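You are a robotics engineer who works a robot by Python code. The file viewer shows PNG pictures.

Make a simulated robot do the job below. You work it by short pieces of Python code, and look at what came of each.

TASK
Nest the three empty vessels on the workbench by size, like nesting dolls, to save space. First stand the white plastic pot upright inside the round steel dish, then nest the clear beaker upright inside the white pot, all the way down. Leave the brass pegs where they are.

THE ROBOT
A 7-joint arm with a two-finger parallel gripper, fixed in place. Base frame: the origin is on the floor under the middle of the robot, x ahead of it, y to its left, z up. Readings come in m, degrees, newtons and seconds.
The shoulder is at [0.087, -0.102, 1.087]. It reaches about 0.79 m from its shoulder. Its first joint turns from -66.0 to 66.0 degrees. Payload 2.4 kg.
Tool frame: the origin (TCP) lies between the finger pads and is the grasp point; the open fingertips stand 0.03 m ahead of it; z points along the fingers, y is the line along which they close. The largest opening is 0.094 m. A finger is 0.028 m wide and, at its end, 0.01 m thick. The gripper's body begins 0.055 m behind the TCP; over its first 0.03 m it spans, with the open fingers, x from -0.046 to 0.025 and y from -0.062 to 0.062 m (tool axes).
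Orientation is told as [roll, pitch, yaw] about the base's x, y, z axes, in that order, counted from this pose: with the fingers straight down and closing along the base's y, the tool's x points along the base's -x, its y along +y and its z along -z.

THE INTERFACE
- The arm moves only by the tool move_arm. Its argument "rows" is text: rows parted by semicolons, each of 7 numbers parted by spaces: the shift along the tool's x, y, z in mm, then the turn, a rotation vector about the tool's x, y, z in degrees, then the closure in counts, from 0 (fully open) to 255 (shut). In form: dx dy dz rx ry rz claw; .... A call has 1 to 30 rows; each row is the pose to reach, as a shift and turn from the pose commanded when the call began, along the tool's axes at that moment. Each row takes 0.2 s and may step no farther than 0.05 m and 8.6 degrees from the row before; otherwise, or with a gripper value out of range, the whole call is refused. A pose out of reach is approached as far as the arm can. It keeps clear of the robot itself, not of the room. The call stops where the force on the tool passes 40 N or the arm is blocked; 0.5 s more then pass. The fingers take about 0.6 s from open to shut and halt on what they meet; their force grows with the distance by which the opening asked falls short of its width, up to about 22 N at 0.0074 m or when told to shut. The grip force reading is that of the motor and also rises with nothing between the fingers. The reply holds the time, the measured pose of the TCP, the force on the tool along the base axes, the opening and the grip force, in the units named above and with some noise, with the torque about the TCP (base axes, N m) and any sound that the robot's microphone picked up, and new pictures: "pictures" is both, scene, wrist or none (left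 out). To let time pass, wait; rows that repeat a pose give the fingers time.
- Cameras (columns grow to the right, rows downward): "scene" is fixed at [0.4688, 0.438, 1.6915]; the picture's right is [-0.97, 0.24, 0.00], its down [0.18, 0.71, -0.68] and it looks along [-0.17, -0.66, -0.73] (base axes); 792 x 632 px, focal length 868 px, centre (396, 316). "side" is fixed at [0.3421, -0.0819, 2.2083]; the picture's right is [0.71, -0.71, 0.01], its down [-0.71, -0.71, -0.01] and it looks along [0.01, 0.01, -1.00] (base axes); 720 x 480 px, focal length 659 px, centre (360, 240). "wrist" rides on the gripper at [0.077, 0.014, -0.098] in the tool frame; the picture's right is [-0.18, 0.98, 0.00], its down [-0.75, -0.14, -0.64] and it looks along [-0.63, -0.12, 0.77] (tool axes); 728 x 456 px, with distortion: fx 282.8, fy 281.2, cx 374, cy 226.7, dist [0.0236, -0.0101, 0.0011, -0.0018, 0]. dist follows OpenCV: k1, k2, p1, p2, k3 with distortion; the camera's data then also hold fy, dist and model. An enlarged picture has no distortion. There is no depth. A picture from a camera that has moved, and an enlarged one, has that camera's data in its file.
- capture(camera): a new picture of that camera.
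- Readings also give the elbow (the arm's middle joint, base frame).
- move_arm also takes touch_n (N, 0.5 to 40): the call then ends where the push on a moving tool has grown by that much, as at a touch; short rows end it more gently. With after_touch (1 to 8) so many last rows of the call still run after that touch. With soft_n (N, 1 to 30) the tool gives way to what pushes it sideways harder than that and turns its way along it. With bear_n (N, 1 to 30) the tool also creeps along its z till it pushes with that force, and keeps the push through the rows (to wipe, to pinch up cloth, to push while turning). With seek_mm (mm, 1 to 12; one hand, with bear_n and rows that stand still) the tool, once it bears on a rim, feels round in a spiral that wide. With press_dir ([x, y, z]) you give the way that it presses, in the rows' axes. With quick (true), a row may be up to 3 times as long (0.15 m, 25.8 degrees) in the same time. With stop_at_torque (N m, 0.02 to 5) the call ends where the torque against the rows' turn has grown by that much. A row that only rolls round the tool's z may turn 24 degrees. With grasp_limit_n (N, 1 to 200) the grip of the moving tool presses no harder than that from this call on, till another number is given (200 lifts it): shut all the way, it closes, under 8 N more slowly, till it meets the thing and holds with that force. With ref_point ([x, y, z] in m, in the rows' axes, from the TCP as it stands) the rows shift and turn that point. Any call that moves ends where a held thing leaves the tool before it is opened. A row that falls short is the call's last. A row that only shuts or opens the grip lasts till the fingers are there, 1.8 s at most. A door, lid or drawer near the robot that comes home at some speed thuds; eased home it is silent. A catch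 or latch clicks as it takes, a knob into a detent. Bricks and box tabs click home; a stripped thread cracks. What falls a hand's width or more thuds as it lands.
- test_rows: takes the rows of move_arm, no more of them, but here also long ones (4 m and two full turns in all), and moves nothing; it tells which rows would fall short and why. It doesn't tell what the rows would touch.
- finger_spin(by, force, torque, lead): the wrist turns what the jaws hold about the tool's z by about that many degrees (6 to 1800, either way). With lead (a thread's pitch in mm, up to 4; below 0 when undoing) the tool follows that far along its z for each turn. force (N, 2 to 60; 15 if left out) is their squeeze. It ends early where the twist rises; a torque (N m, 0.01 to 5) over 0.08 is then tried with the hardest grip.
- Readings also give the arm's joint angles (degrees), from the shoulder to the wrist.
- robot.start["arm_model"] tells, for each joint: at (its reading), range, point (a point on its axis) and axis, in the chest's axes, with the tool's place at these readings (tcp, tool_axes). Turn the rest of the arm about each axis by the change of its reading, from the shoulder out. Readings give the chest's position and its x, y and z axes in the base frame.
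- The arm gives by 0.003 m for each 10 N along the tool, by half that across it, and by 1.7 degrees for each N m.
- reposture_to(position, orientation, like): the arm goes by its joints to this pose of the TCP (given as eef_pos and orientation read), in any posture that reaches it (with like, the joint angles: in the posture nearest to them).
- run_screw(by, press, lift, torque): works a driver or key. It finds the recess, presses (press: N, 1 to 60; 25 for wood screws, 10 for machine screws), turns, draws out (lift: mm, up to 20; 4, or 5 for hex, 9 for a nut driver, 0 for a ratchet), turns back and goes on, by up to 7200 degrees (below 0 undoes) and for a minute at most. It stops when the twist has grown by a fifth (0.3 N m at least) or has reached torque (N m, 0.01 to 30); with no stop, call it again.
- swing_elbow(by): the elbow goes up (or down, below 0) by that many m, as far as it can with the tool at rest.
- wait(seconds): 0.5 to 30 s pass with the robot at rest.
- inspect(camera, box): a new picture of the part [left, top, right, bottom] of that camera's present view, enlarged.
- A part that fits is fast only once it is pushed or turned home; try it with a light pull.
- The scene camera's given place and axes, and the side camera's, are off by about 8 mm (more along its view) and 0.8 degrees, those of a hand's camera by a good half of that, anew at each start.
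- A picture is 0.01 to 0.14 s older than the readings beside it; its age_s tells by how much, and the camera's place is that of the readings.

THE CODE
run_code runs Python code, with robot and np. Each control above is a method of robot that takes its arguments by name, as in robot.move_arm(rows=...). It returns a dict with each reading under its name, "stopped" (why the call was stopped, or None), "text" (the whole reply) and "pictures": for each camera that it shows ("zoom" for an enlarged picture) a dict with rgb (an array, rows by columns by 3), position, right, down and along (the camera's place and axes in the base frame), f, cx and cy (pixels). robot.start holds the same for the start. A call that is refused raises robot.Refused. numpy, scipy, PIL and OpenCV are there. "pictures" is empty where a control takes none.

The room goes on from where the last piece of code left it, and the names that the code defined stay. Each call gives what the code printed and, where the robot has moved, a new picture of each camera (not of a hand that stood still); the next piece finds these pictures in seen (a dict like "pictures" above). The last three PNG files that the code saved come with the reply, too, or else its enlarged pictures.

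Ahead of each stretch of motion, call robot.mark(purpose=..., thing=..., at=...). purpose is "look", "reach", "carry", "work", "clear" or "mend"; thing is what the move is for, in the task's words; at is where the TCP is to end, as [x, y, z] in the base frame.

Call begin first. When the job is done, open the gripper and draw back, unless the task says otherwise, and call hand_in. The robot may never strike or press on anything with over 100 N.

Request:
begin()

```text
The code runs in /workdir/runs/start0.
t: 0.0
eef_pos: [0.3215, -0.196, 1.2532]
orientation: [0.0, 0.0, 0.0]
wrist_force: [0.3, 0.6, -0.6]
ft_torque: [0.01, 0.02, 0.02]
finger_gap: 0.0939
grasp_force: 0.1
joint angles: [49.7, -28.0, -8.0, 95.1, 0.0, 92.9, -21.7]
elbow: [0.0692, -0.0948, 1.4125]
chest position: [-0.0005, -0.0006, 1.1204]
chest axes: [[1.0, 0.0, 0.0], [0.0, 1.0, 0.0], [0.0, 0.0, 1.0]]
at 0 s; pictures: scene, wrist, side
```

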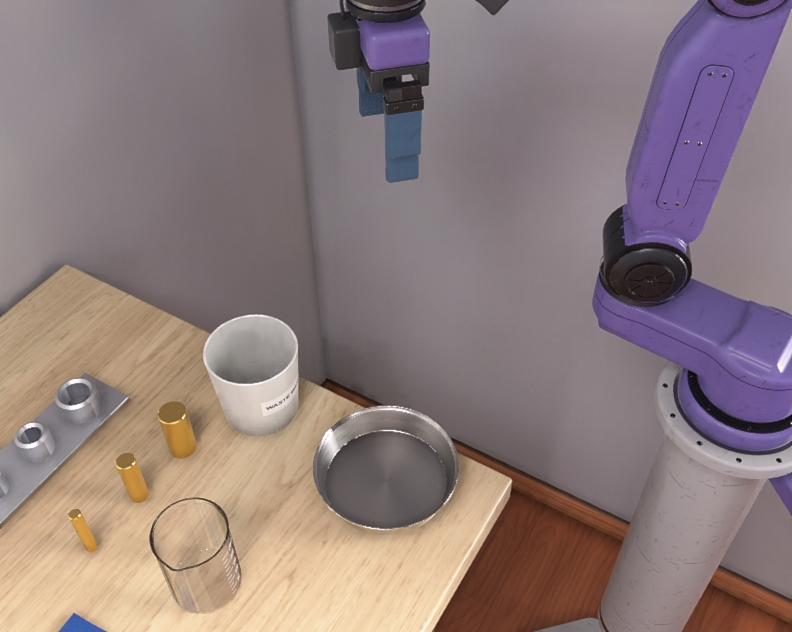

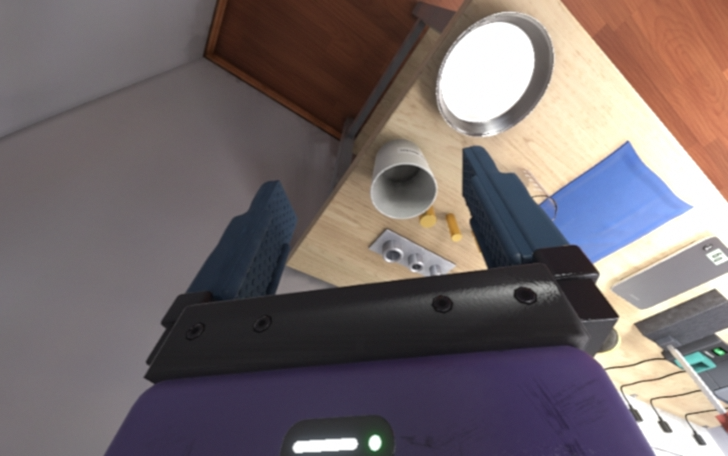

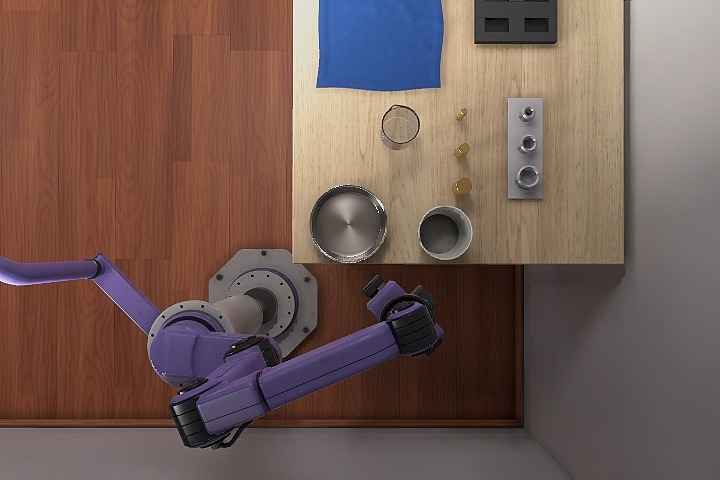

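```python
import pprint
s=robot.start
print({k:v for k,v in s.items() if k!='pictures'})
for k,p in s['pictures'].items():
    print(k,{a:b for a,b in p.items() if a!='rgb'},p['rgb'].shape)
from PIL import Image
Z={}
def zoom(name,cam,box):
    r=robot.inspect(camera=cam,box=box)
    p=list(r['pictures'].values())[0]
    Z[name]=p
    Image.fromarray(p['rgb']).save(name+'.png')
    print(name,{a:b for a,b in p.items() if a!='rgb'},p['rgb'].shape)
    return p
zoom('sc_pot','scene',[180,300,340,450])
zoom('sc_dish','scene',[300,390,475,545])
zoom('sc_beak','scene',[120,480,280,625])
```

```text
{'stopped': None, 'text': 't: 0.0\neef_pos: [0.3215, -0.196, 1.2532]\norientation: [0.0, 0.0, 0.0]\nwrist_force: [0.3, 0.6, -0.6]\nft_torque: [0.01, 0.02, 0.02]\nfinger_gap: 0.0939\ngrasp_force: 0.1\njoint angles: [49.7, -28.0, -8.0, 95.1, 0.0, 92.9, -21.7]\nelbow: [0.0692, -0.0948, 1.4125]\nchest position: [-0.0005, -0.0006, 1.1204]\nchest axes: [[1.0, 0.0, 0.0], [0.0, 1.0, 0.0], [0.0, 0.0, 1.0]]', 't': 0.0, 'eef_pos': [0.3215, -0.196, 1.2532], 'orientation': [0.0, 0.0, 0.0], 'wrist_force': [0.3, 0.6, -0.6], 'ft_torque': [0.01, 0.02, 0.02], 'finger_gap': 0.0939, 'grasp_force': 0.1, 'joint angles': [49.7, -28.0, -8.0, 95.1, 0.0, 92.9, -21.7], 'elbow': [0.0692, -0.0948, 1.4125], 'chest position': [-0.0005, -0.0006, 1.1204], 'chest axes': [[1.0, 0.0, 0.0], [0.0, 1.0, 0.0], [0.0, 0.0, 1.0]], 'arm_model': {'at': [49.72, -27.99, -7.97, 95.07, -0.01, 92.9, -21.74], 'range': [[-64.0, 64.0], [-129.0, 129.0], [-84.0, 118.0], [2.0, 147.0], [-164.0, 164.0], [-115.0, 115.0], [-172.0, 172.0]], 'point': [[0.0, 0.0, -0.113], [0.0866, -0.1022, -0.033], [0.0866, -0.1022, 0.0], [0.0735, -0.097, 0.2921], [0.1521, -0.1283, 0.3229], [0.3216, -0.1959, 0.3321], [0.3216, -0.1959, 0.2691]], 'axis': [[0.0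, 0.0, -1.0], [0.0, 0.0, -1.0], [0.3702, 0.9289, 0.0], [0.3702, 0.9289, 0.0], [0.9277, -0.3698, 0.0506], [0.3702, 0.9289, -0.0001], [0.0, -0.0001, -1.0]], 'slides': [False, False, False, False, False, False, False], 'tcp': [0.3216, -0.1959, 0.1341], 'tool_axes': [[-1.0, -0.0001, 0.0], [-0.0001, 1.0, -0.0001], [0.0, -0.0001, -1.0]]}}
scene {'position': array([0.4688, 0.438 , 1.6915]), 'right': array([-0.9698,  0.2441,  0.    ]), 'down': array([ 0.1779,  0.7067, -0.6848]), 'along': array([-0.1672, -0.6641, -0.7287]), 'f': 868.2, 'cx': 396.0, 'cy': 316.0, 'age_s': 0.102} (632, 792, 3)
wrist {'position': array([ 0.2445, -0.1833,  1.3521]), 'right': array([1.839e-01, 9.829e-01, 7.000e-04]), 'down': array([ 0.7533, -0.1414,  0.6423]), 'along': array([ 0.6314, -0.1176, -0.7665]), 'f': 282.8, 'cx': 374.0, 'cy': 226.7, 'fy': 281.2, 'dist': array([ 0.0236, -0.0101,  0.0011, -0.0018,  0.    ]), 'model': 'radial', 'age_s': 0.054} (456, 728, 3)
side {'position': array([ 0.3421, -0.0819,  2.2083]), 'right': array([ 0.7071, -0.7071,  0.0061]), 'down': array([-0.707 , -0.7071, -0.0141]), 'along': array([ 0.0143,  0.0057, -0.9999]), 'f': 659.4, 'cx': 360.0, 'cy': 240.0, 'age_s': 0.069} (480, 720, 3)
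sc_pot {'position': array([0.4688, 0.438 , 1.6915]), 'right': array([-0.9698,  0.2441,  0.    ]), 'down': array([ 0.1779,  0.7067, -0.6848]), 'along': array([-0.1672, -0.6641, -0.7287]), 'f': 3658.0, 'cx': 969.0, 'cy': 67.4, 'age_s': 0.102} (632, 792, 3)
sc_dish {'position': array([0.4688, 0.438 , 1.6915]), 'right': array([-0.9698,  0.2441,  0.    ]), 'down': array([ 0.1779,  0.7067, -0.6848]), 'along': array([-0.1672, -0.6641, -0.7287]), 'f': 3540.0, 'cx': 430.7, 'cy': -301.7, 'age_s': 0.102} (632, 792, 3)
sc_beak {'position': array([0.4688, 0.438 , 1.6915]), 'right': array([-0.9698,  0.2441,  0.    ]), 'down': array([ 0.1779,  0.7067, -0.6848]), 'along': array([-0.1672, -0.6641, -0.7287]), 'f': 3784.2, 'cx': 1250.3, 'cy': -714.8, 'age_s': 0.102} (632, 792, 3)
at 0 s; pictures: sc_pot.png, sc_dish.png, sc_beak.png
```

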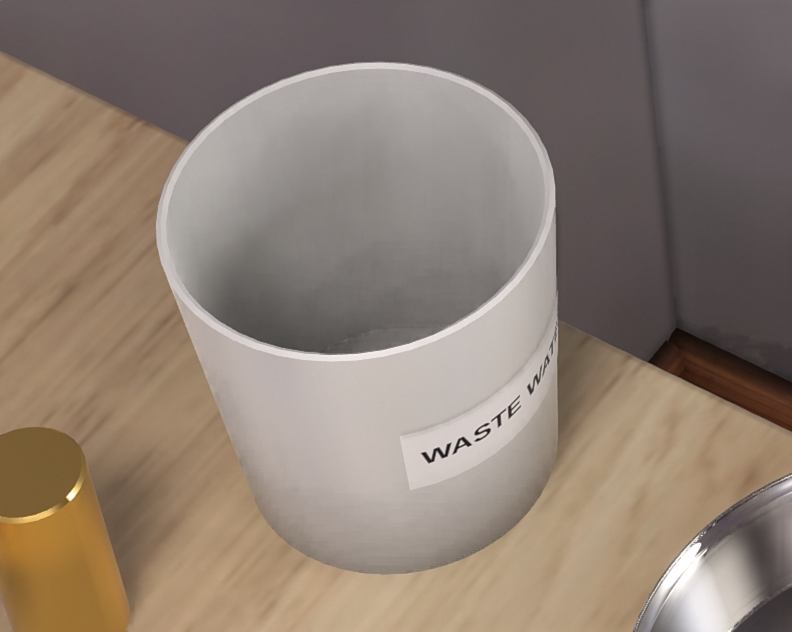

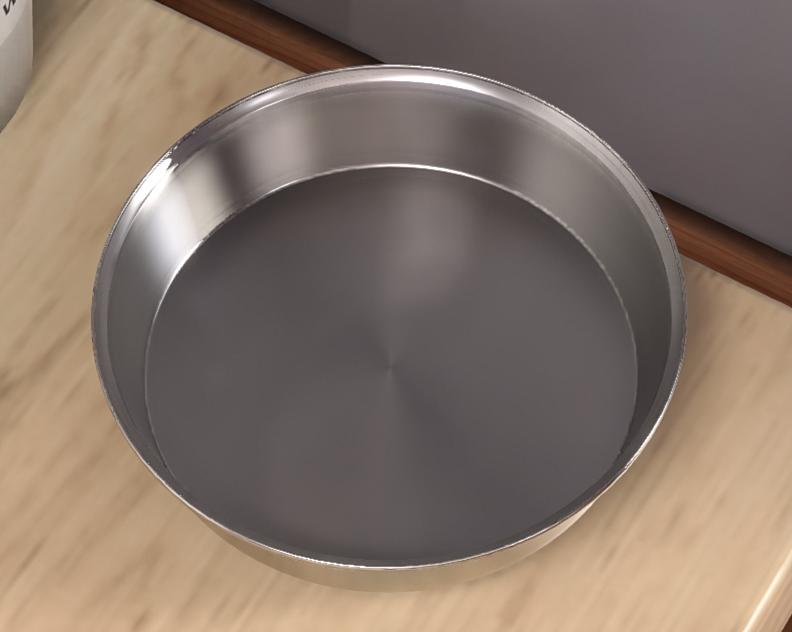

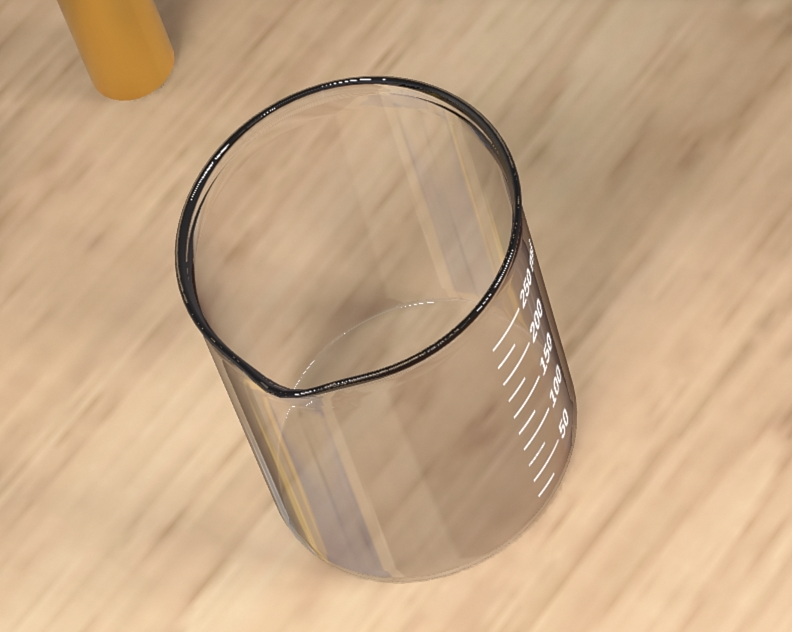

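```python
zoom('sd_pot','side',[385,193,505,273])
zoom('sd_dish','side',[280,178,418,270])
zoom('sd_beak','side',[340,87,460,167])
```

```text
sd_pot {'position': array([ 0.3421, -0.0819,  2.2083]), 'right': array([ 0.7071, -0.7071,  0.0061]), 'down': array([-0.707 , -0.7071, -0.0141]), 'along': array([ 0.0143,  0.0057, -0.9999]), 'f': 3956.4, 'cx': -150.0, 'cy': 282.0, 'age_s': 0.069} (480, 720, 3)
sd_dish {'position': array([ 0.3421, -0.0819,  2.2083]), 'right': array([ 0.7071, -0.7071,  0.0061]), 'down': array([-0.707 , -0.7071, -0.0141]), 'along': array([ 0.0143,  0.0057, -0.9999]), 'f': 3440.3, 'cx': 417.4, 'cy': 323.5, 'age_s': 0.069} (480, 720, 3)
sd_beak {'position': array([ 0.3421, -0.0819,  2.2083]), 'right': array([ 0.7071, -0.7071,  0.0061]), 'down': array([-0.707 , -0.7071, -0.0141]), 'along': array([ 0.0143,  0.0057, -0.9999]), 'f': 3956.4, 'cx': 120.0, 'cy': 918.0, 'age_s': 0.069} (480, 720, 3)
at 0 s; pictures: sd_pot.png, sd_dish.png, sd_beak.png
```

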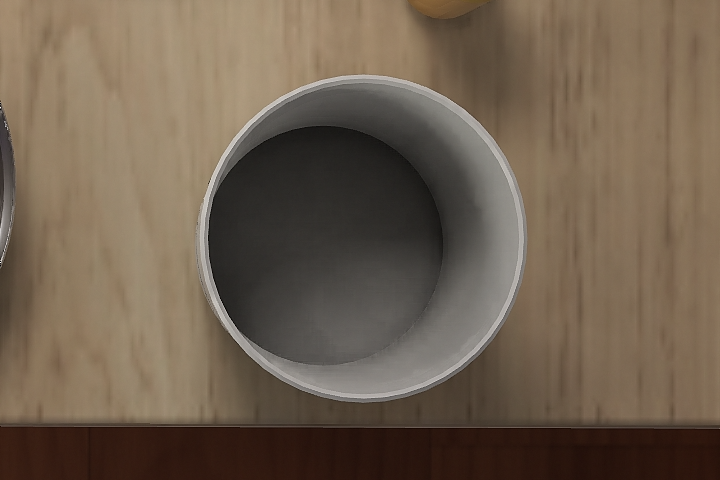

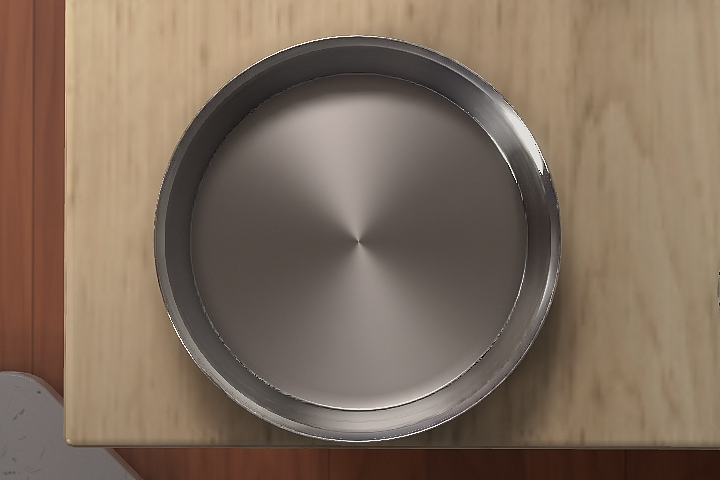

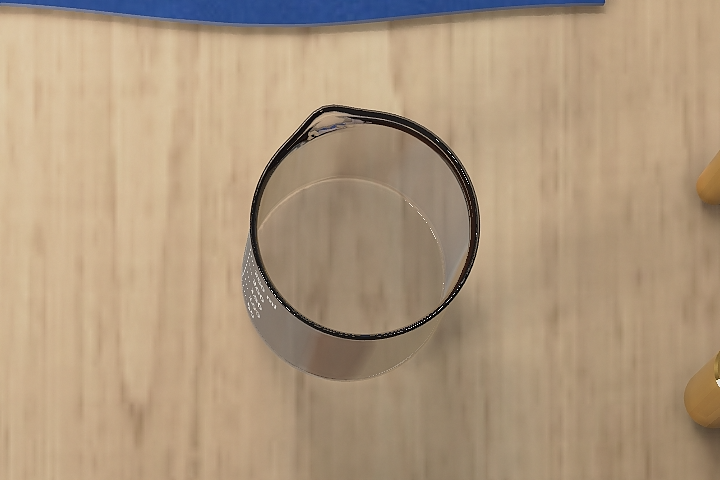

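```python
zoom('w_pot','wrist',[330,130,490,235])
zoom('w_dish','wrist',[400,5,600,145])
zoom('w_pegs','wrist',[350,180,510,285])
```

```text
w_pot {'position': array([ 0.2445, -0.1833,  1.3521]), 'right': array([1.839e-01, 9.829e-01, 7.000e-04]), 'down': array([ 0.7533, -0.1414,  0.6423]), 'along': array([ 0.6314, -0.1176, -0.7665]), 'f': 1216.1, 'cx': 209.3, 'cy': 417.5, 'age_s': 0.054} (453, 728, 3)
w_dish {'position': array([ 0.2445, -0.1833,  1.3521]), 'right': array([1.839e-01, 9.829e-01, 7.000e-04]), 'down': array([ 0.7533, -0.1414,  0.6423]), 'along': array([ 0.6314, -0.1176, -0.7665]), 'f': 918.4, 'cx': -43.0, 'cy': 718.6, 'age_s': 0.054} (453, 728, 3)
w_pegs {'position': array([ 0.2445, -0.1833,  1.3521]), 'right': array([1.839e-01, 9.829e-01, 7.000e-04]), 'down': array([ 0.7533, -0.1414,  0.6423]), 'along': array([ 0.6314, -0.1176, -0.7665]), 'f': 1216.1, 'cx': 123.7, 'cy': 201.8, 'age_s': 0.054} (453, 728, 3)
at 0 s; pictures: w_pot.png, w_dish.png, w_pegs.png
```

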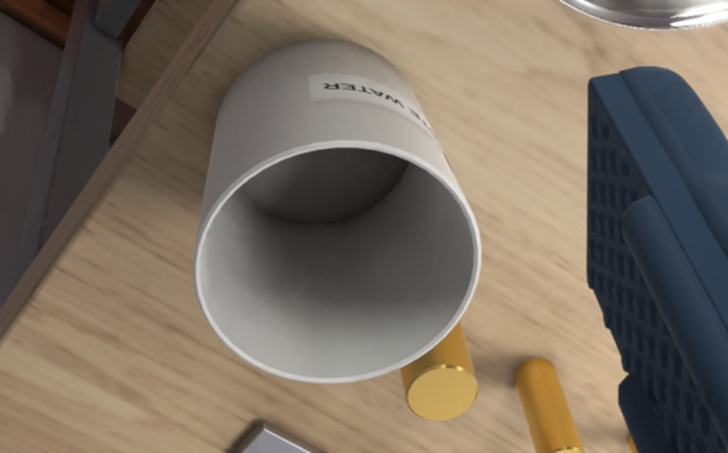

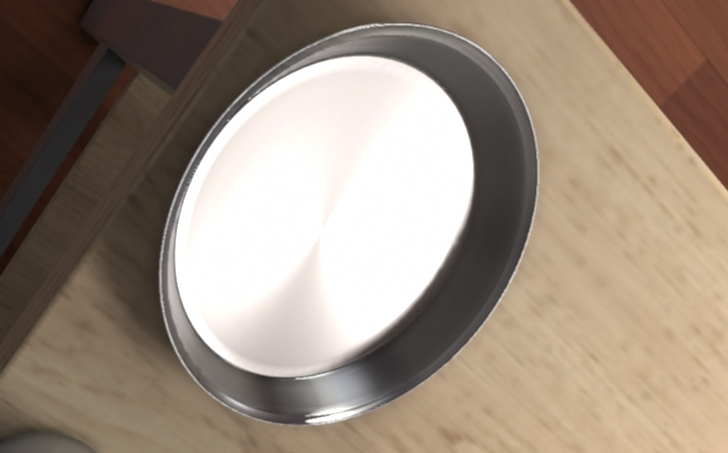

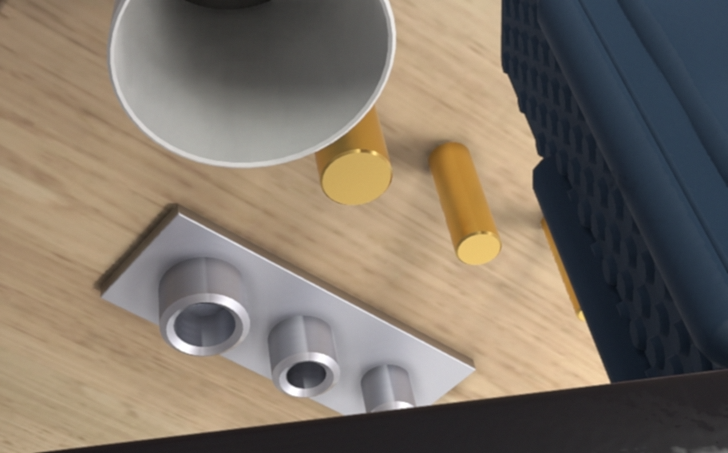

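```python
zoom('sc_pegs','scene',[0,360,250,560])
zoom('sd_pegs','side',[410,88,590,208])
zoom('sc_grip','scene',[280,20,490,190])
```

```text
sc_pegs {'position': array([0.4688, 0.438 , 1.6915]), 'right': array([-0.9698,  0.2441,  0.    ]), 'down': array([ 0.1779,  0.7067, -0.6848]), 'along': array([-0.1672, -0.6641, -0.7287]), 'f': 2743.5, 'cx': 1251.4, 'cy': -139.0, 'age_s': 0.102} (632, 792, 3)
sd_pegs {'position': array([ 0.3421, -0.0819,  2.2083]), 'right': array([ 0.7071, -0.7071,  0.0061]), 'down': array([-0.707 , -0.7071, -0.0141]), 'along': array([ 0.0143,  0.0057, -0.9999]), 'f': 2637.6, 'cx': -200.0, 'cy': 608.0, 'age_s': 0.069} (480, 720, 3)
sc_grip {'position': array([0.4688, 0.438 , 1.6915]), 'right': array([-0.9698,  0.2441,  0.    ]), 'down': array([ 0.1779,  0.7067, -0.6848]), 'along': array([-0.1672, -0.6641, -0.7287]), 'f': 3227.7, 'cx': 436.9, 'cy': 1100.4, 'age_s': 0.102} (632, 792, 3)
at 0 s; pictures: sc_pegs.png, sd_pegs.png, sc_grip.png
```

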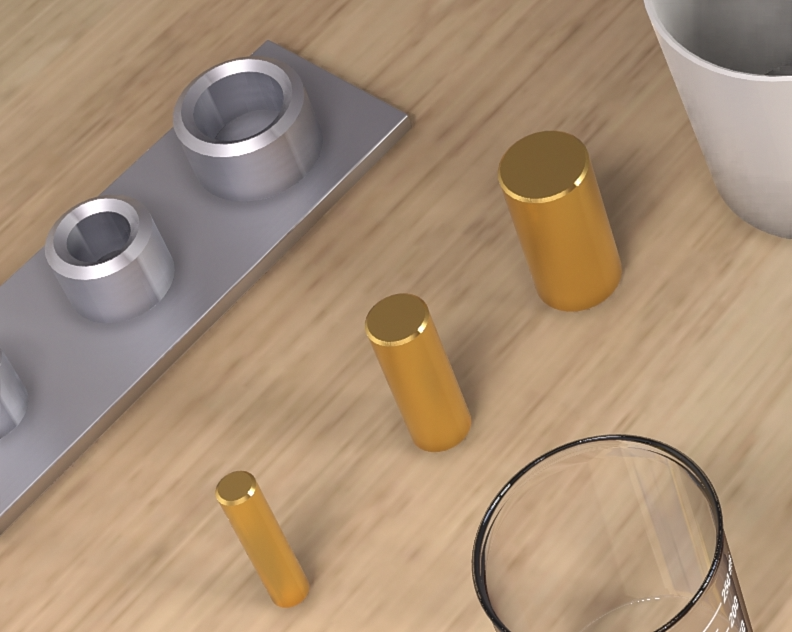

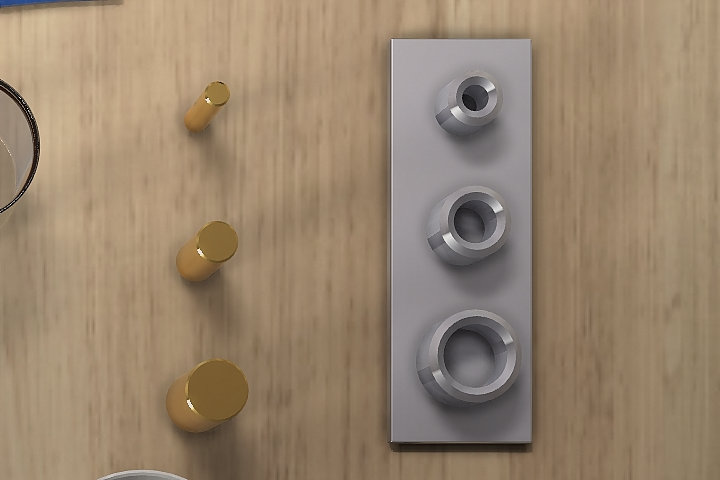

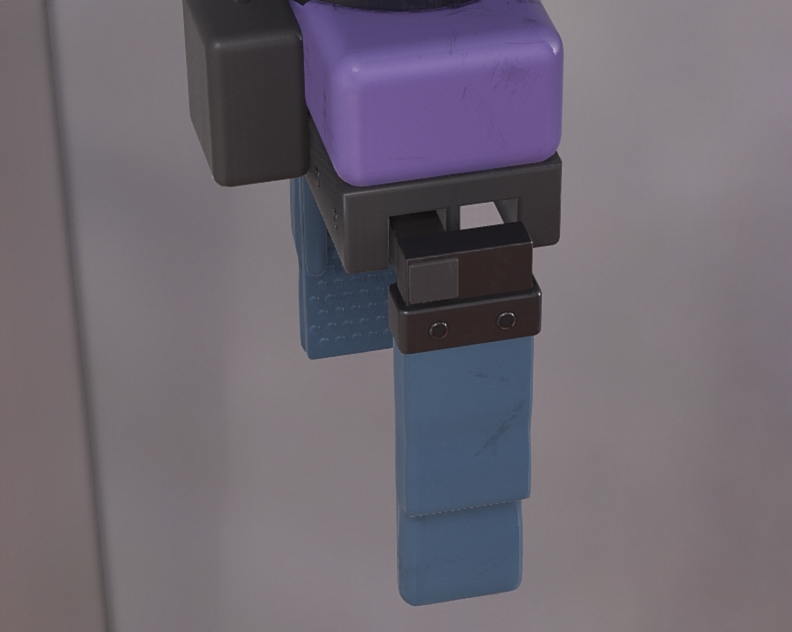

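```python
from scipy.spatial.transform import Rotation as Rot
from scipy.optimize import least_squares
import cv2
def camR(p):
    R=np.array([p['right'],p['down'],p['along']]).T
    u,_,vt=np.linalg.svd(R); return u@vt
def cname(n): return {'sc':'scene','sd':'side','w':'wrist'}[n.split('_')[0]]
def proj(n,X,d):
    p=Z[n]; R=camR(p); c=np.array(p['position'])+R@d[:3]; R=R@Rot.from_rotvec(d[3:]).as_matrix()
    q=(np.atleast_2d(X)-c)@R
    return np.c_[p['cx']+p['f']*q[:,0]/q[:,2],p['cy']+p['f']*q[:,1]/q[:,2]]
def back(n,uv,z,d):
    p=Z[n]; R=camR(p); c=np.array(p['position'])+R@d[:3]; R=R@Rot.from_rotvec(d[3:]).as_matrix()
    uv=np.atleast_2d(uv).astype(float)
    r=np.c_[(uv[:,0]-p['cx'])/p['f'],(uv[:,1]-p['cy'])/p['f'],np.ones(len(uv))]@R.T
    return c+r*((z-c[2])/r[:,2])[:,None]
pts={
'peg1':{'sc_pegs':(544,164.5),'sd_pegs':(217.5,389.5),'w_pegs':(356.5,178.5)},
'peg2':{'sc_pegs':(397.5,317.5),'sd_pegs':(217,241.5),'w_pegs':(479,249)},
'peg3':{'sc_pegs':(236,486),'sd_pegs':(217,93.5)},
'pl1':{'sc_pegs':(408,116),'sd_pegs':(391,442),'w_pegs':(178,208)},
'pl2':{'sc_pegs':(268,41),'sd_pegs':(531,442),'w_pegs':(102,295)},
'pl3':{'sd_pegs':(392,39),'w_pegs':(475,368)},
'sl1':{'sc_pegs':(240,106),'sd_pegs':(475.5,355.5),'w_pegs':(204,324)},
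'sl2':{'sc_pegs':(99,237),'sd_pegs':(475.5,221),'w_pegs':(306,374)},
'dishc':{'sc_dish':(390,368),'sd_dish':(358.5,241),'w_dish':(320,238)},
}
circ={
'potrim':{'sc_pot':[(157,232),(380,62),(555,190),(330,360),(200,130),(500,100),(500,297),(220,331)],
          'sd_pot':[(199,238),(362,74.5),(526,238),(362,402)],
          'w_pot':[(195,265),(345,141),(481,258),(330,383)]},
'dishrim':{'sc_dish':[(92,320),(395,65),(688,310),(385,569)],
           'sd_dish':[(154,238),(358,35.5),(561.5,238),(358,441.5)],
           'w_dish':[(160,275),(395,23),(539,165),(305,425)]},
'dishfloor':{'sc_dish':[(146,372),(395,166),(638,372)],
           'sd_dish':[(191,241),(358,73),(527,241),(358,410)]},
'beakrim':{'sc_beak':[(176,258),(372,76),(522,200),(420,361),(230,137),(480,112)],
           'sd_beak':[(250,225),(480,222),(365,340),(284,306),(446,306)]},
}
E0=np.array(s['eef_pos'])
known=[('sc_grip',(400,606),E0+[0.014,0.057,-0.03],4),('sc_grip',(523,590),E0+[-0.014,0.057,-0.03],4),('sc_grip',(309,359),E0+[0.014,-0.047,-0.03],4)]
cams=['scene','side','wrist']
sig={'scene':np.r_[.006,.006,.01,[np.radians(.55)]*3],'side':np.r_[.006,.006,.01,[np.radians(.55)]*3],'wrist':np.r_[.003,.003,.005,[np.radians(.3)]*3]}
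def unpack(x):
    D={c:x[6*i:6*i+6] for i,c in enumerate(cams)}; k=18
    P={}
    for n in pts: P[n]=x[k:k+3]; k+=3
    C={}
    for n in circ: C[n]=x[k:k+4]; k+=4
    return D,P,C
def res(x):
    D,P,C=unpack(x); r=[]
    for c in cams: r+=list(D[c]/sig[c])
    for n,o in pts.items():
        for im,uv in o.items(): r+=list((proj(im,P[n],D[cname(im)])[0]-uv)/1.5)
    for n,o in circ.items():
        for im,uv in o.items():
            b=back(im,np.array(uv),C[n][2],D[cname(im)])
            r+=list((np.linalg.norm(b[:,:2]-C[n][:2],axis=1)-C[n][3])/0.0005*min(1,np.sqrt(8/len(uv))))
    for im,uv,X,sg in known: r+=list((proj(im,X,D[cname(im)])[0]-uv)/sg)
    for a,b in [('peg1','peg2'),('peg2','peg3'),('pl1','pl2'),('pl1','pl3'),('sl1','sl2')]: r.append((P[a][2]-P[b][2])/0.0005)
    return np.array(r)
def solve():
    x0=np.r_[np.zeros(18),np.tile([.5,-.1,.9],len(pts)),np.concatenate([np.r_[back(list(o)[0],np.array(list(o.values())[0]),.92,np.zeros(6)).mean(0),.05] for o in circ.values()])]
    so=least_squares(res,x0,x_scale=0.01)
    sd=np.sqrt(np.diag(np.linalg.inv(so.jac.T@so.jac)))
    D,P,C=unpack(so.x); Ds,Ps,Cs=unpack(sd)
    print('cost',so.cost,len(so.fun))
    for c in cams: print(c,D[c][:3].round(4),np.degrees(D[c][3:]).round(2))
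    for n in P: print(n,P[n].round(4),Ps[n].round(4))
    for n in C: print(n,C[n].round(4),Cs[n].round(4))
    return D,P,C
np.set_printoptions(suppress=True,precision=4)
D,P,C=solve()
```

```text
cost 13.349199888779287 125
scene [-0.0019  0.0026 -0.0034] [-0.09 -0.16  0.  ]
side [0.0043 0.001  0.0071] [-0.32 -0.1  -0.43]
wrist [ 0.0007 -0.0021 -0.0053] [ 0.04 -0.22 -0.19]
peg1 [ 0.5678 -0.1465  0.9617] [0.0021 0.0031 0.004 ]
peg2 [ 0.6169 -0.0968  0.9617] [0.0024 0.003  0.004 ]
peg3 [ 0.6661 -0.0471  0.9618] [0.0029 0.003  0.004 ]
pl1 [ 0.6214 -0.228   0.9026] [0.0025 0.0036 0.0047]
pl2 [ 0.6709 -0.2763  0.9027] [0.0029 0.0039 0.0047]
pl3 [ 0.762  -0.0864  0.9026] [0.0037 0.0034 0.0048]
sl1 [ 0.6739 -0.224   0.93  ] [0.0029 0.0036 0.0045]
sl2 [ 0.7198 -0.1777  0.93  ] [0.0032 0.0035 0.0045]
dishc [ 0.3631 -0.0442  0.9087] [0.0015 0.0028 0.0043]
potrim [ 0.4765 -0.1822  0.9969  0.0496] [0.0015 0.003  0.0035 0.0004]
dishrim [ 0.3623 -0.0441  0.9385  0.0747] [0.0014 0.0027 0.004  0.0006]
dishfloor [ 0.3624 -0.0443  0.9084  0.0633] [0.0015 0.0028 0.0044 0.0006]
beakrim [0.5582 0.0167 0.9914 0.0353] [0.0021 0.0028 0.0036 0.0003]
at 0 s; pictures: none, as the robot has not moved
```

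```python
def fitcoax(obs,cxy,z0=0.9,r0=0.04):
    def f(x):
        r=[]
        for im,uv in obs.items():
            b=back(im,np.array(uv),x[0],D[cname(im)])
            r+=list((np.linalg.norm(b[:,:2]-cxy,axis=1)-x[1])*1000)
        return np.array(r)
    so=least_squares(f,[z0,r0]); print(so.x,so.fun.round(2)); return so.x
print('pot floor');fitcoax({'sd_pot':[(443,245),(325,125),(325,365)],'w_pot':[(315,224)],'sc_pot':[(400,328)]},C['potrim'][:2])
print('pot bottom');fitcoax({'sc_pot':[(385,574),(300,551),(500,533),(545,484)],'w_pot':[(325,39),(250,65),(385,62)]},C['potrim'][:2])
print('pot inner rim');fitcoax({'sd_pot':[(208,238),(518,238),(362,83),(362,393)],'sc_pot':[(167,232),(546,190),(380,69),(330,353)]},C['potrim'][:2])
print('beak bottom');fitcoax({'sc_beak':[(400,582),(320,559),(520,535),(570,460)],'sd_beak':[(242,280),(340,381)]},C['beakrim'][:2])
print('beak floor');fitcoax({'sc_beak':[(420,302),(340,334)],'sd_beak':[(345,178),(445,278)]},C['beakrim'][:2])
print('beak inner rim');fitcoax({'sd_beak':[(258,225),(471,222),(365,333)],'sc_beak':[(186,258),(514,200),(372,84)]},C['beakrim'][:2])
print('dish bottom');fitcoax({'sc_dish':[(390,591),(280,572),(520,561)]},C['dishrim'][:2])
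print('spout',back('sd_beak',(326,104),C['beakrim'][2],D['side'])-C['beakrim'][:3],back('sc_beak',(285,398),C['beakrim'][2],D['scene'])-C['beakrim'][:3])
print('peg1 bottom');fitcoax({'sc_pegs':[(575,309),(620,275),(541,295)],'sd_pegs':[(166,403),(195,432)]},P['peg1'][:2],r0=0.015)
for k in ['scene','side']: Z[{'scene':'sc','side':'sd'}[k]+'_full']=s['pictures'][k]
for z in [0.89,0.895,0.9,0.905]:
    print(z,back('sc_full',(511,478),z,D['scene']),back('sd_dish',(67,443),z,D['side']),back('sc_full',(66,264),z,D['scene']),back('sd_full',(624,264),z,D['side']))
```

```text
pot floor
[0.8996 0.0394] [-0.15 -0.37  0.5  -0.08  0.1 ]
pot bottom
[0.8969 0.0416] [ 0.22 -0.08 -0.65  0.28  0.29  0.98 -1.04]
pot inner rim
[0.9966 0.0473] [ 0.04 -0.11 -0.09 -0.02 -0.25  0.48  0.02 -0.09]
beak bottom
[0.8991 0.0345] [ 0.01 -0.13  0.04 -0.06 -0.06  0.2 ]
beak floor
[0.8998 0.0324] [-0.17  0.2  -0.13  0.1 ]
beak inner rim
[0.9917 0.0331] [-0.33 -0.59  0.19  0.01  0.5   0.21]
dish bottom
[0.9163 0.0681] [-0.04  0.25 -0.21]
spout [[ 0.0175  0.0347 -0.    ]] [[0.0157 0.0352 0.    ]]
peg1 bottom
[0.8989 0.0149] [ 0.07 -0.03 -0.46  0.19  0.23]
0.89 [[ 0.229  -0.0256  0.89  ]] [[ 0.2296 -0.0205  0.89  ]] [[ 0.6978 -0.4889  0.89  ]] [[ 0.6976 -0.4847  0.89  ]]
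0.895 [[ 0.2305 -0.0227  0.895 ]] [[ 0.23   -0.0207  0.895 ]] [[ 0.6963 -0.4831  0.895 ]] [[ 0.6963 -0.4832  0.895 ]]
0.9 [[ 0.232  -0.0197  0.9   ]] [[ 0.2305 -0.021   0.9   ]] [[ 0.6949 -0.4773  0.9   ]] [[ 0.6949 -0.4816  0.9   ]]
0.905 [[ 0.2335 -0.0168  0.905 ]] [[ 0.2309 -0.0212  0.905 ]] [[ 0.6935 -0.4715  0.905 ]] [[ 0.6936 -0.4801  0.905 ]]
at 0 s; pictures: none, as the robot has not moved
```

```python
from scipy.spatial.transform import Slerp
R0=np.diag([-1.,1,-1])
def RR(o): return Rot.from_euler('xyz',o,degrees=True).as_matrix()@R0
cmd={'p':np.array(s['eef_pos']),'R':RR(s['orientation']),'g':0}
def cnt(gap): return 255*(1-gap/0.094)
def bez(ctrl,n=400):
    from scipy.special import comb
    ctrl=np.array(ctrl); k=len(ctrl)-1; t=np.linspace(0,1,n)[:,None]
    return sum(comb(k,i)*t**i*(1-t)**(k-i)*ctrl[i] for i in range(k+1))
def plan(path,R1,g1,step=0.04,nmin=3,rw=(0,1),gw=(0,1),c=None):
    c=c or cmd
    L=np.r_[0,np.cumsum(np.linalg.norm(np.diff(path,axis=0),axis=1))]
    n=max(nmin,int(np.ceil(L[-1]*1.5/step)))
    t=np.arange(1,n+1)/n; u=3*t**2-2*t**3
    sl=Slerp([0,1],Rot.from_matrix([c['R'],R1])); out=[]
    for a in u:
        p=np.array([np.interp(a*L[-1],L,path[:,i]) for i in range(3)])
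        ar=np.clip((a-rw[0])/(rw[1]-rw[0]),0,1); ag=np.clip((a-gw[0])/(gw[1]-gw[0]),0,1)
        out.append((p,sl(ar).as_matrix(),c['g']+(g1-c['g'])*ag))
    return out
def torows(poses,c=None):
    c=c or cmd; rows=[]
    for p,R,g in poses:
        d=c['R'].T@(p-c['p'])*1000; rv=np.degrees(Rot.from_matrix(c['R'].T@R).as_rotvec())
        rows.append(' '.join('%.2f'%v for v in np.r_[d,rv])+' %d'%round(g))
    return '; '.join(rows)
def go(poses,**kw):
    global last
    r=robot.move_arm(rows=torows(poses),**kw); last=r
    print(r['text']); print('stopped:',r['stopped'])
    if r['stopped']: cmd.update(p=np.array(r['eef_pos']),R=RR(r['orientation']),g=poses[-1][2])
    else: cmd.update(p=poses[-1][0].copy(),R=poses[-1][1].copy(),g=poses[-1][2])
    return r
Rp=RR([4.6,0,0])
pc=C['potrim']
gp=np.array([pc[0],pc[1]-0.0474,pc[2]])-Rp[:,2]*0.005
pre=gp-Rp[:,2]*0.055
poses=plan(bez([cmd['p'],cmd['p']+[0.09,-0.03,-0.02],pre-Rp[:,2]*0.11,pre]),Rp,cnt(0.04),rw=(0,.85),gw=(0.1,.85))
chk=[(pre,Rp,146),(gp,Rp,146),(gp+[0,0,.08],Rp,255),(np.array([.362,-.092,1.09]),Rp,255),(np.array([.362,-.092,1.01]),Rp,255),(np.array([.362,-.092,1.09]),Rp,146),(np.array([.558,-.017,1.07]),R0,146),(np.array([.558,-.017,1.0]),R0,146),(np.array([.558,-.017,1.15]),R0,255),(np.array([.362,-.075,1.15]),R0,255),(np.array([.362,-.075,1.015]),R0,255)]
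print(robot.test_rows(rows=torows(chk))['text'])
print(robot.test_rows(rows=torows(poses))['text'])
robot.mark(purpose='reach',thing='white plastic pot',at=gp.tolist())
r=go(poses)
```

```text
every row is in reach
every row is in reach
t: 2.9
eef_pos: [0.4775, -0.2338, 1.0553]
orientation: [4.8, 0.1, 0.1]
wrist_force: [0.3, 0.1, -0.4]
ft_torque: [0.02, -0.01, -0.02]
finger_gap: 0.039
grasp_force: 0.0
joint angles: [45.4, -23.4, 29.3, 89.8, 5.0, 62.9, -24.3]
elbow: [0.2481, -0.1593, 1.3594]
joints allow a turn about the tool's z of: [200.0, -150.0]
chest position: [-0.0005, -0.0006, 1.1204]
chest axes: [[1.0, 0.0, 0.0], [0.0, 1.0, 0.0], [0.0, 0.0, 1.0]]
stopped: None
at 3 s; pictures: scene, wrist, side
```

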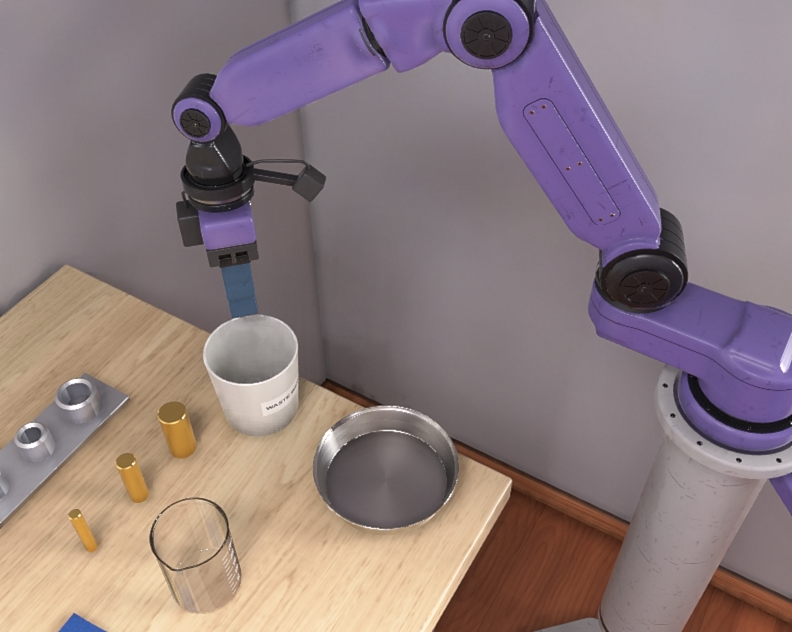

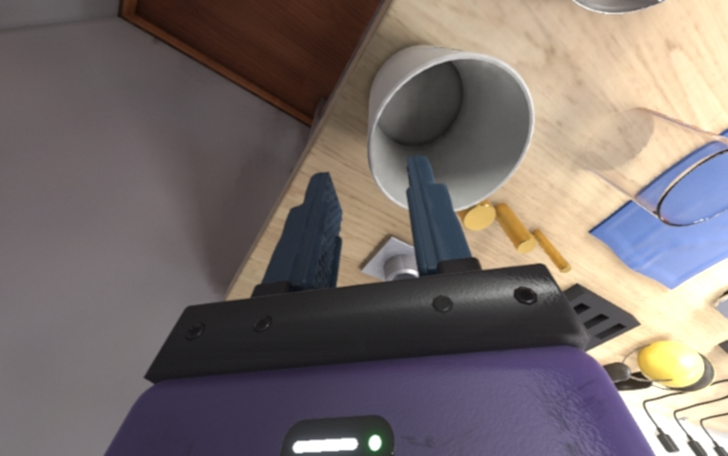

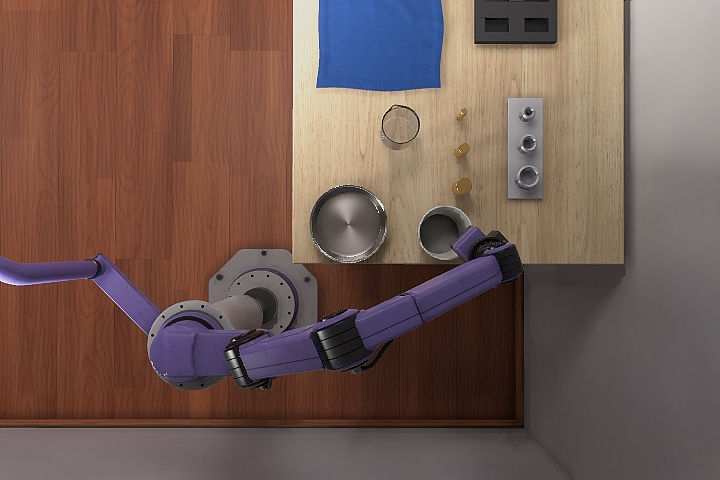

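```python
r1=last
zoom('w_pot2','wrist',[270,35,630,260])
zoom('sc_grip2','scene',[165,230,325,360])
zoom('w_tips2','wrist',[290,135,450,235])
```

```text
w_pot2 {'position': array([ 0.4001, -0.227 ,  1.1551]), 'right': array([0.1834, 0.9795, 0.0843]), 'down': array([ 0.7538, -0.1951,  0.6274]), 'along': array([ 0.6309, -0.0516, -0.7741]), 'f': 569.8, 'cx': 211.9, 'cy': 385.9, 'age_s': 0.049} (453, 728, 3)
sc_grip2 {'position': array([0.4688, 0.438 , 1.6915]), 'right': array([-0.9698,  0.2441,  0.    ]), 'down': array([ 0.1779,  0.7067, -0.6848]), 'along': array([-0.1672, -0.6641, -0.7287]), 'f': 4220.8, 'cx': 1130.1, 'cy': 418.1, 'age_s': 0.097} (632, 792, 3)
w_tips2 {'position': array([ 0.4001, -0.227 ,  1.1551]), 'right': array([0.1834, 0.9795, 0.0843]), 'down': array([ 0.7538, -0.1951,  0.6274]), 'along': array([ 0.6309, -0.0516, -0.7741]), 'f': 1277.0, 'cx': 381.4, 'cy': 415.7, 'age_s': 0.049} (453, 728, 3)
at 3 s; pictures: w_pot2.png, sc_grip2.png, w_tips2.png
```

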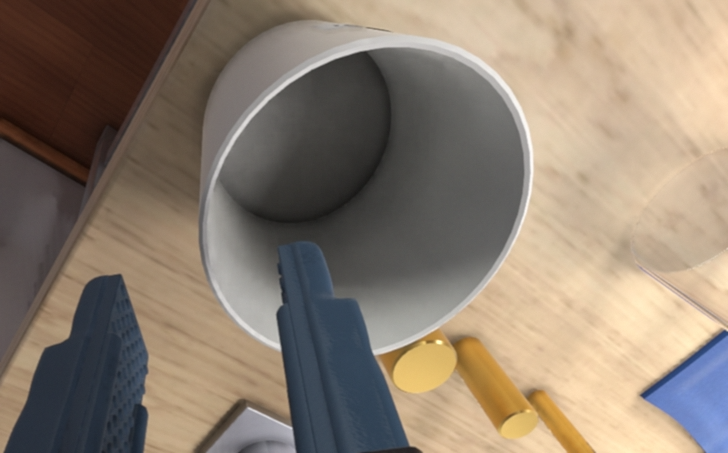

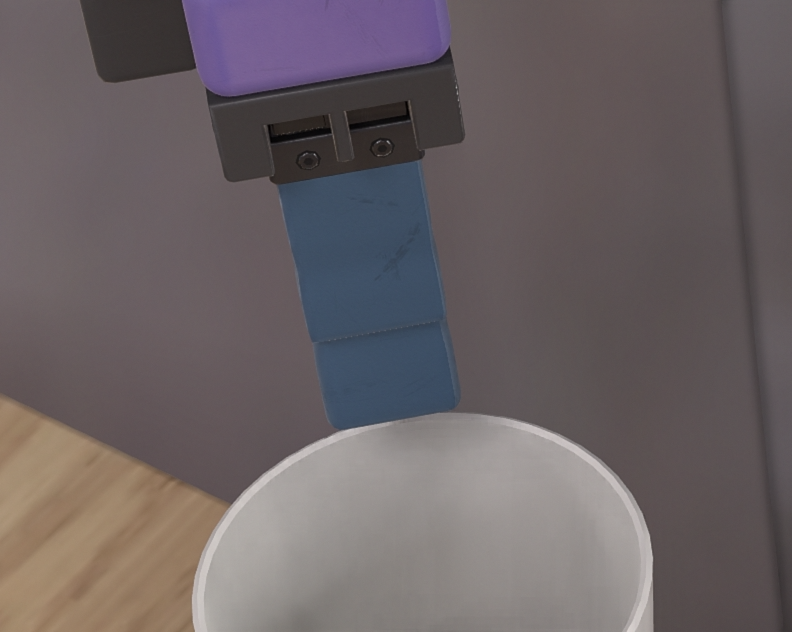

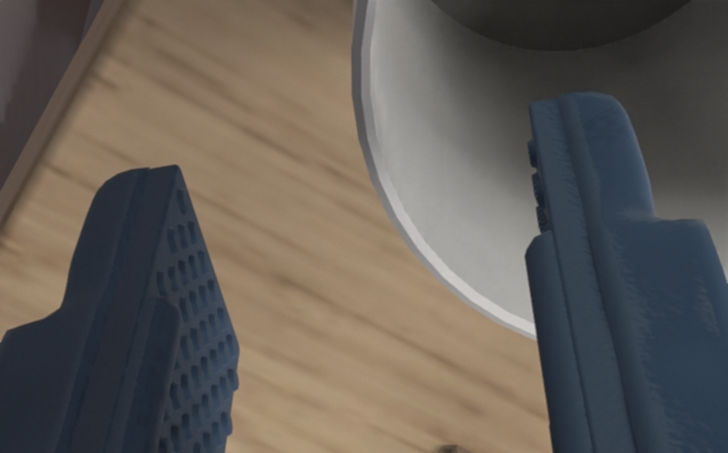

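```python
def T(r,v): return np.array(r['eef_pos'])+RR(r['orientation'])@np.array(v)
pts['peg1']['w_pot2']=(425,367); pts['peg2']['w_pot2']=(519,425); pts['pl1']['w_pot2']=(246,403)
circ['potrim']['w_pot2']=[(534,165),(400,36),(500,77),(480,293),(240,326),(202,235),(280,79),(420,337)]
new=[('w_tips2',(178,165),T(r1,[.013,-.02,.03]),10),('w_tips2',(240,348),T(r1,[-.013,-.02,.03]),10),('w_tips2',(529,102),T(r1,[.013,.02,.03]),10),
('sc_grip2',(331,431),T(r1,[-.014,.0295,.03]),5),('sc_grip2',(462,410),T(r1,[.014,.0295,.03]),5)]
for im,uv,X,sg in new: print(im,uv,proj(im,X,D[cname(im)]))
known+=new
D,P,C=solve()
for im,uv,X,sg in known: print(im,uv,proj(im,X,D[cname(im)]))
def overlay(im,circles,name=None,ptsX=()):
    a=Z[im]['rgb'].copy(); t=np.linspace(0,2*np.pi,90)
    for c in circles:
        uv=proj(im,np.c_[c[0]+c[3]*np.cos(t),c[1]+c[3]*np.sin(t),c[2]+0*t],D[cname(im)])
        for u in uv: cv2.circle(a,(int(round(u[0])),int(round(u[1]))),1,(255,0,0),-1)
    for X in ptsX:
        u=proj(im,X,D[cname(im)])[0]; cv2.circle(a,(int(round(u[0])),int(round(u[1]))),2,(0,255,0),-1)
    Image.fromarray(a).save((name or 'ov_'+im)+'.png')
overlay('w_pot2',[C['potrim']])
overlay('w_tips2',[C['potrim']],ptsX=[T(r1,[.014,sg*y,z]) for sg in(-1,1) for y in (.0195,.0295,.0345) for z in (.03,.02,.01,0,-.01)])
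```

```text
w_tips2 (178, 165) [[183.9634 183.5458]]
w_tips2 (240, 348) [[240.6838 357.8838]]
w_tips2 (529, 102) [[525.718  126.1295]]
sc_grip2 (331, 431) [[323.3977 428.7176]]
sc_grip2 (462, 410) [[452.9456 405.2895]]
cost 7451.131062279306 149
scene [ 0.0334 -0.0618  0.1558] [-3.51 -4.02 -0.65]
side [-0.0626 -0.0013  0.2099] [-1.11  4.78 -1.26]
wrist [ 0.0038 -0.0133  0.0521] [-1.2   0.06 -0.61]
peg1 [ 0.5431 -0.1622  0.9796] [0.0006 0.0006 0.0009]
peg2 [ 0.5835 -0.122   0.9789] [0.0007 0.0007 0.0009]
peg3 [ 0.6224 -0.0778  0.9816] [0.0009 0.0009 0.001 ]
pl1 [ 0.5904 -0.2241  0.9357] [0.0009 0.0007 0.0012]
pl2 [ 0.6354 -0.2642  0.9359] [0.001  0.0008 0.0013]
pl3 [ 0.7059 -0.1047  0.9366] [0.0013 0.001  0.0013]
sl1 [ 0.6333 -0.2189  0.9633] [0.0009 0.0008 0.0012]
sl2 [ 0.6711 -0.1803  0.9635] [0.001  0.0009 0.0012]
dishc [ 0.3689 -0.0749  0.9514] [0.0006 0.0008 0.0013]
potrim [ 0.4569 -0.1718  1.048   0.0382] [0.0004 0.0005 0.0007 0.0002]
dishrim [ 0.3683 -0.0747  0.9768  0.0601] [0.0006 0.0008 0.0011 0.0002]
dishfloor [ 0.3681 -0.0747  0.9485  0.0519] [0.0007 0.0009 0.0017 0.0003]
beakrim [ 0.5216 -0.0183  1.0313  0.0288] [0.0008 0.0008 0.0012 0.0002]
sc_grip (400, 606) [[421.3575 631.9443]]
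sc_grip (523, 590) [[571.4001 607.2013]]
sc_grip (309, 359) [[325.3651 295.0291]]
w_tips2 (178, 165) [[  7.1709 162.6427]]
w_tips2 (240, 348) [[119.8804 430.1262]]
w_tips2 (529, 102) [[569.1121  71.5681]]
sc_grip2 (331, 431) [[252.9881 526.0808]]
sc_grip2 (462, 410) [[406.8159 498.4704]]
at 3 s; pictures: ov_w_pot2.png, ov_w_tips2.png
```

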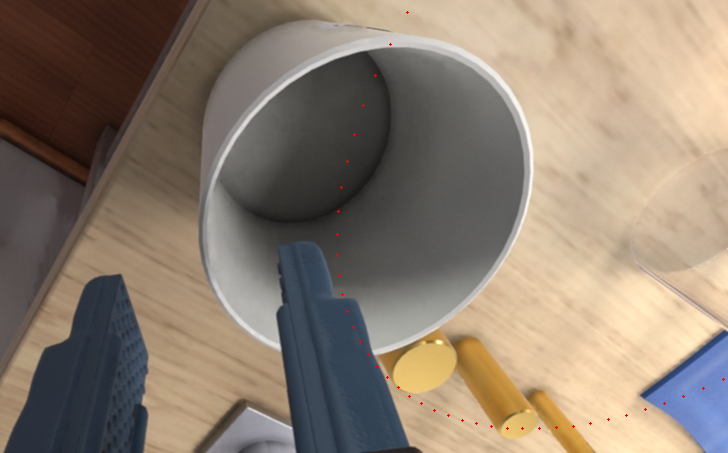

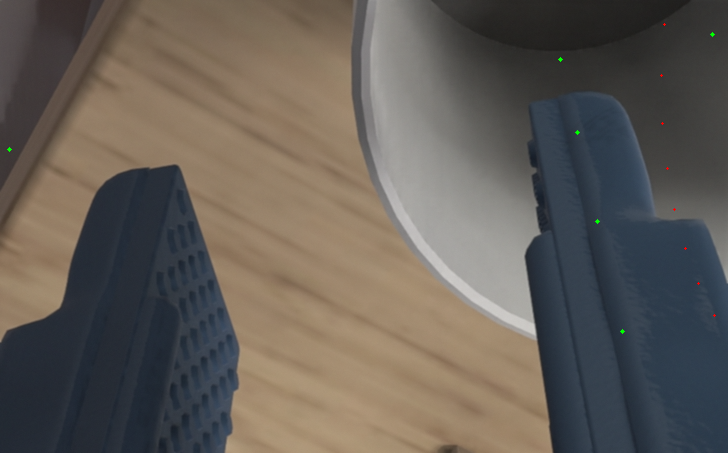

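```python
P0={'peg1':[0.5678,-0.1465,0.9617],'peg2':[0.6169,-0.0968,0.9617],'peg3':[0.6661,-0.0471,0.9618],'pl1':[0.6214,-0.228,0.9026],'pl2':[0.6709,-0.2763,0.9027],'pl3':[0.762,-0.0864,0.9026],'sl1':[0.6739,-0.224,0.93],'sl2':[0.7198,-0.1777,0.93],'dishc':[0.3631,-0.0442,0.9087]}
C0={'potrim':[0.4765,-0.1822,0.9969,0.0496],'dishrim':[0.3623,-0.0441,0.9385,0.0747],'dishfloor':[0.3624,-0.0443,0.9084,0.0633],'beakrim':[0.5582,0.0167,0.9914,0.0353]}
def solve():
    x0=np.r_[np.zeros(18),np.concatenate([P0[n] for n in pts]),np.concatenate([C0[n] for n in circ])]
    so=least_squares(res,x0,x_scale=0.01)
    sd=np.sqrt(np.diag(np.linalg.inv(so.jac.T@so.jac)))
    D,P,C=unpack(so.x); Ds,Ps,Cs=unpack(sd)
    print('cost',so.cost,len(so.fun),'max',np.abs(so.fun).max(),np.abs(so.fun).argmax())
    for c in cams: print(c,D[c][:3].round(4),np.degrees(D[c][3:]).round(2))
    for n in P: print(n,P[n].round(4),Ps[n].round(4))
    for n in C: print(n,C[n].round(4),Cs[n].round(4))
    return D,P,C
D,P,C=solve()
for im,uv,X,sg in known: print(im,uv,proj(im,X,D[cname(im)]))
overlay('w_pot2',[C['potrim']])
overlay('w_tips2',[C['potrim']],ptsX=[T(r1,[.014,sg*y,z]) for sg in(-1,1) for y in (.0195,.0295,.0345) for z in (.03,.02,.01,0,-.01)])
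```

```text
cost 18.598724682344265 149 max 2.11431383722451 73
scene [-0.0003  0.0026 -0.0021] [-0.06 -0.32  0.03]
side [0.0043 0.0013 0.0099] [-0.23 -0.08 -0.55]
wrist [ 0.0003 -0.0003 -0.0048] [-0.01  0.04 -0.2 ]
peg1 [ 0.5681 -0.1449  0.9649] [0.0008 0.0008 0.0011]
peg2 [ 0.617  -0.0954  0.965 ] [0.0009 0.0009 0.0011]
peg3 [ 0.6659 -0.0459  0.965 ] [0.0011 0.0011 0.0012]
pl1 [ 0.6216 -0.2259  0.9062] [0.0009 0.0009 0.0014]
pl2 [ 0.6711 -0.2739  0.9064] [0.0011 0.0011 0.0015]
pl3 [ 0.7616 -0.0847  0.9063] [0.0015 0.0012 0.0015]
sl1 [ 0.6739 -0.2218  0.9336] [0.001  0.001  0.0014]
sl2 [ 0.7196 -0.1757  0.9337] [0.0011 0.0011 0.0014]
dishc [ 0.3643 -0.0436  0.9115] [0.0008 0.001  0.0014]
potrim [ 0.4773 -0.1808  0.9997  0.0495] [0.0005 0.0007 0.0009 0.0002]
dishrim [ 0.3636 -0.0435  0.9412  0.0745] [0.0008 0.001  0.0012 0.0002]
dishfloor [ 0.3636 -0.0437  0.9112  0.063 ] [0.0008 0.0011 0.0016 0.0003]
beakrim [0.5583 0.0174 0.9941 0.0352] [0.001  0.001  0.0012 0.0002]
sc_grip (400, 606) [[406.4585 608.335 ]]
sc_grip (523, 590) [[523.0832 589.8703]]
sc_grip (309, 359) [[310.246  359.6745]]
w_tips2 (178, 165) [[180.7415 166.6829]]
w_tips2 (240, 348) [[237.4163 343.2489]]
w_tips2 (529, 102) [[523.8439 108.9318]]
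sc_grip2 (331, 431) [[327.5198 431.3442]]
sc_grip2 (462, 410) [[457.1564 407.8394]]
at 3 s; pictures: ov_w_pot2.png, ov_w_tips2.png
```

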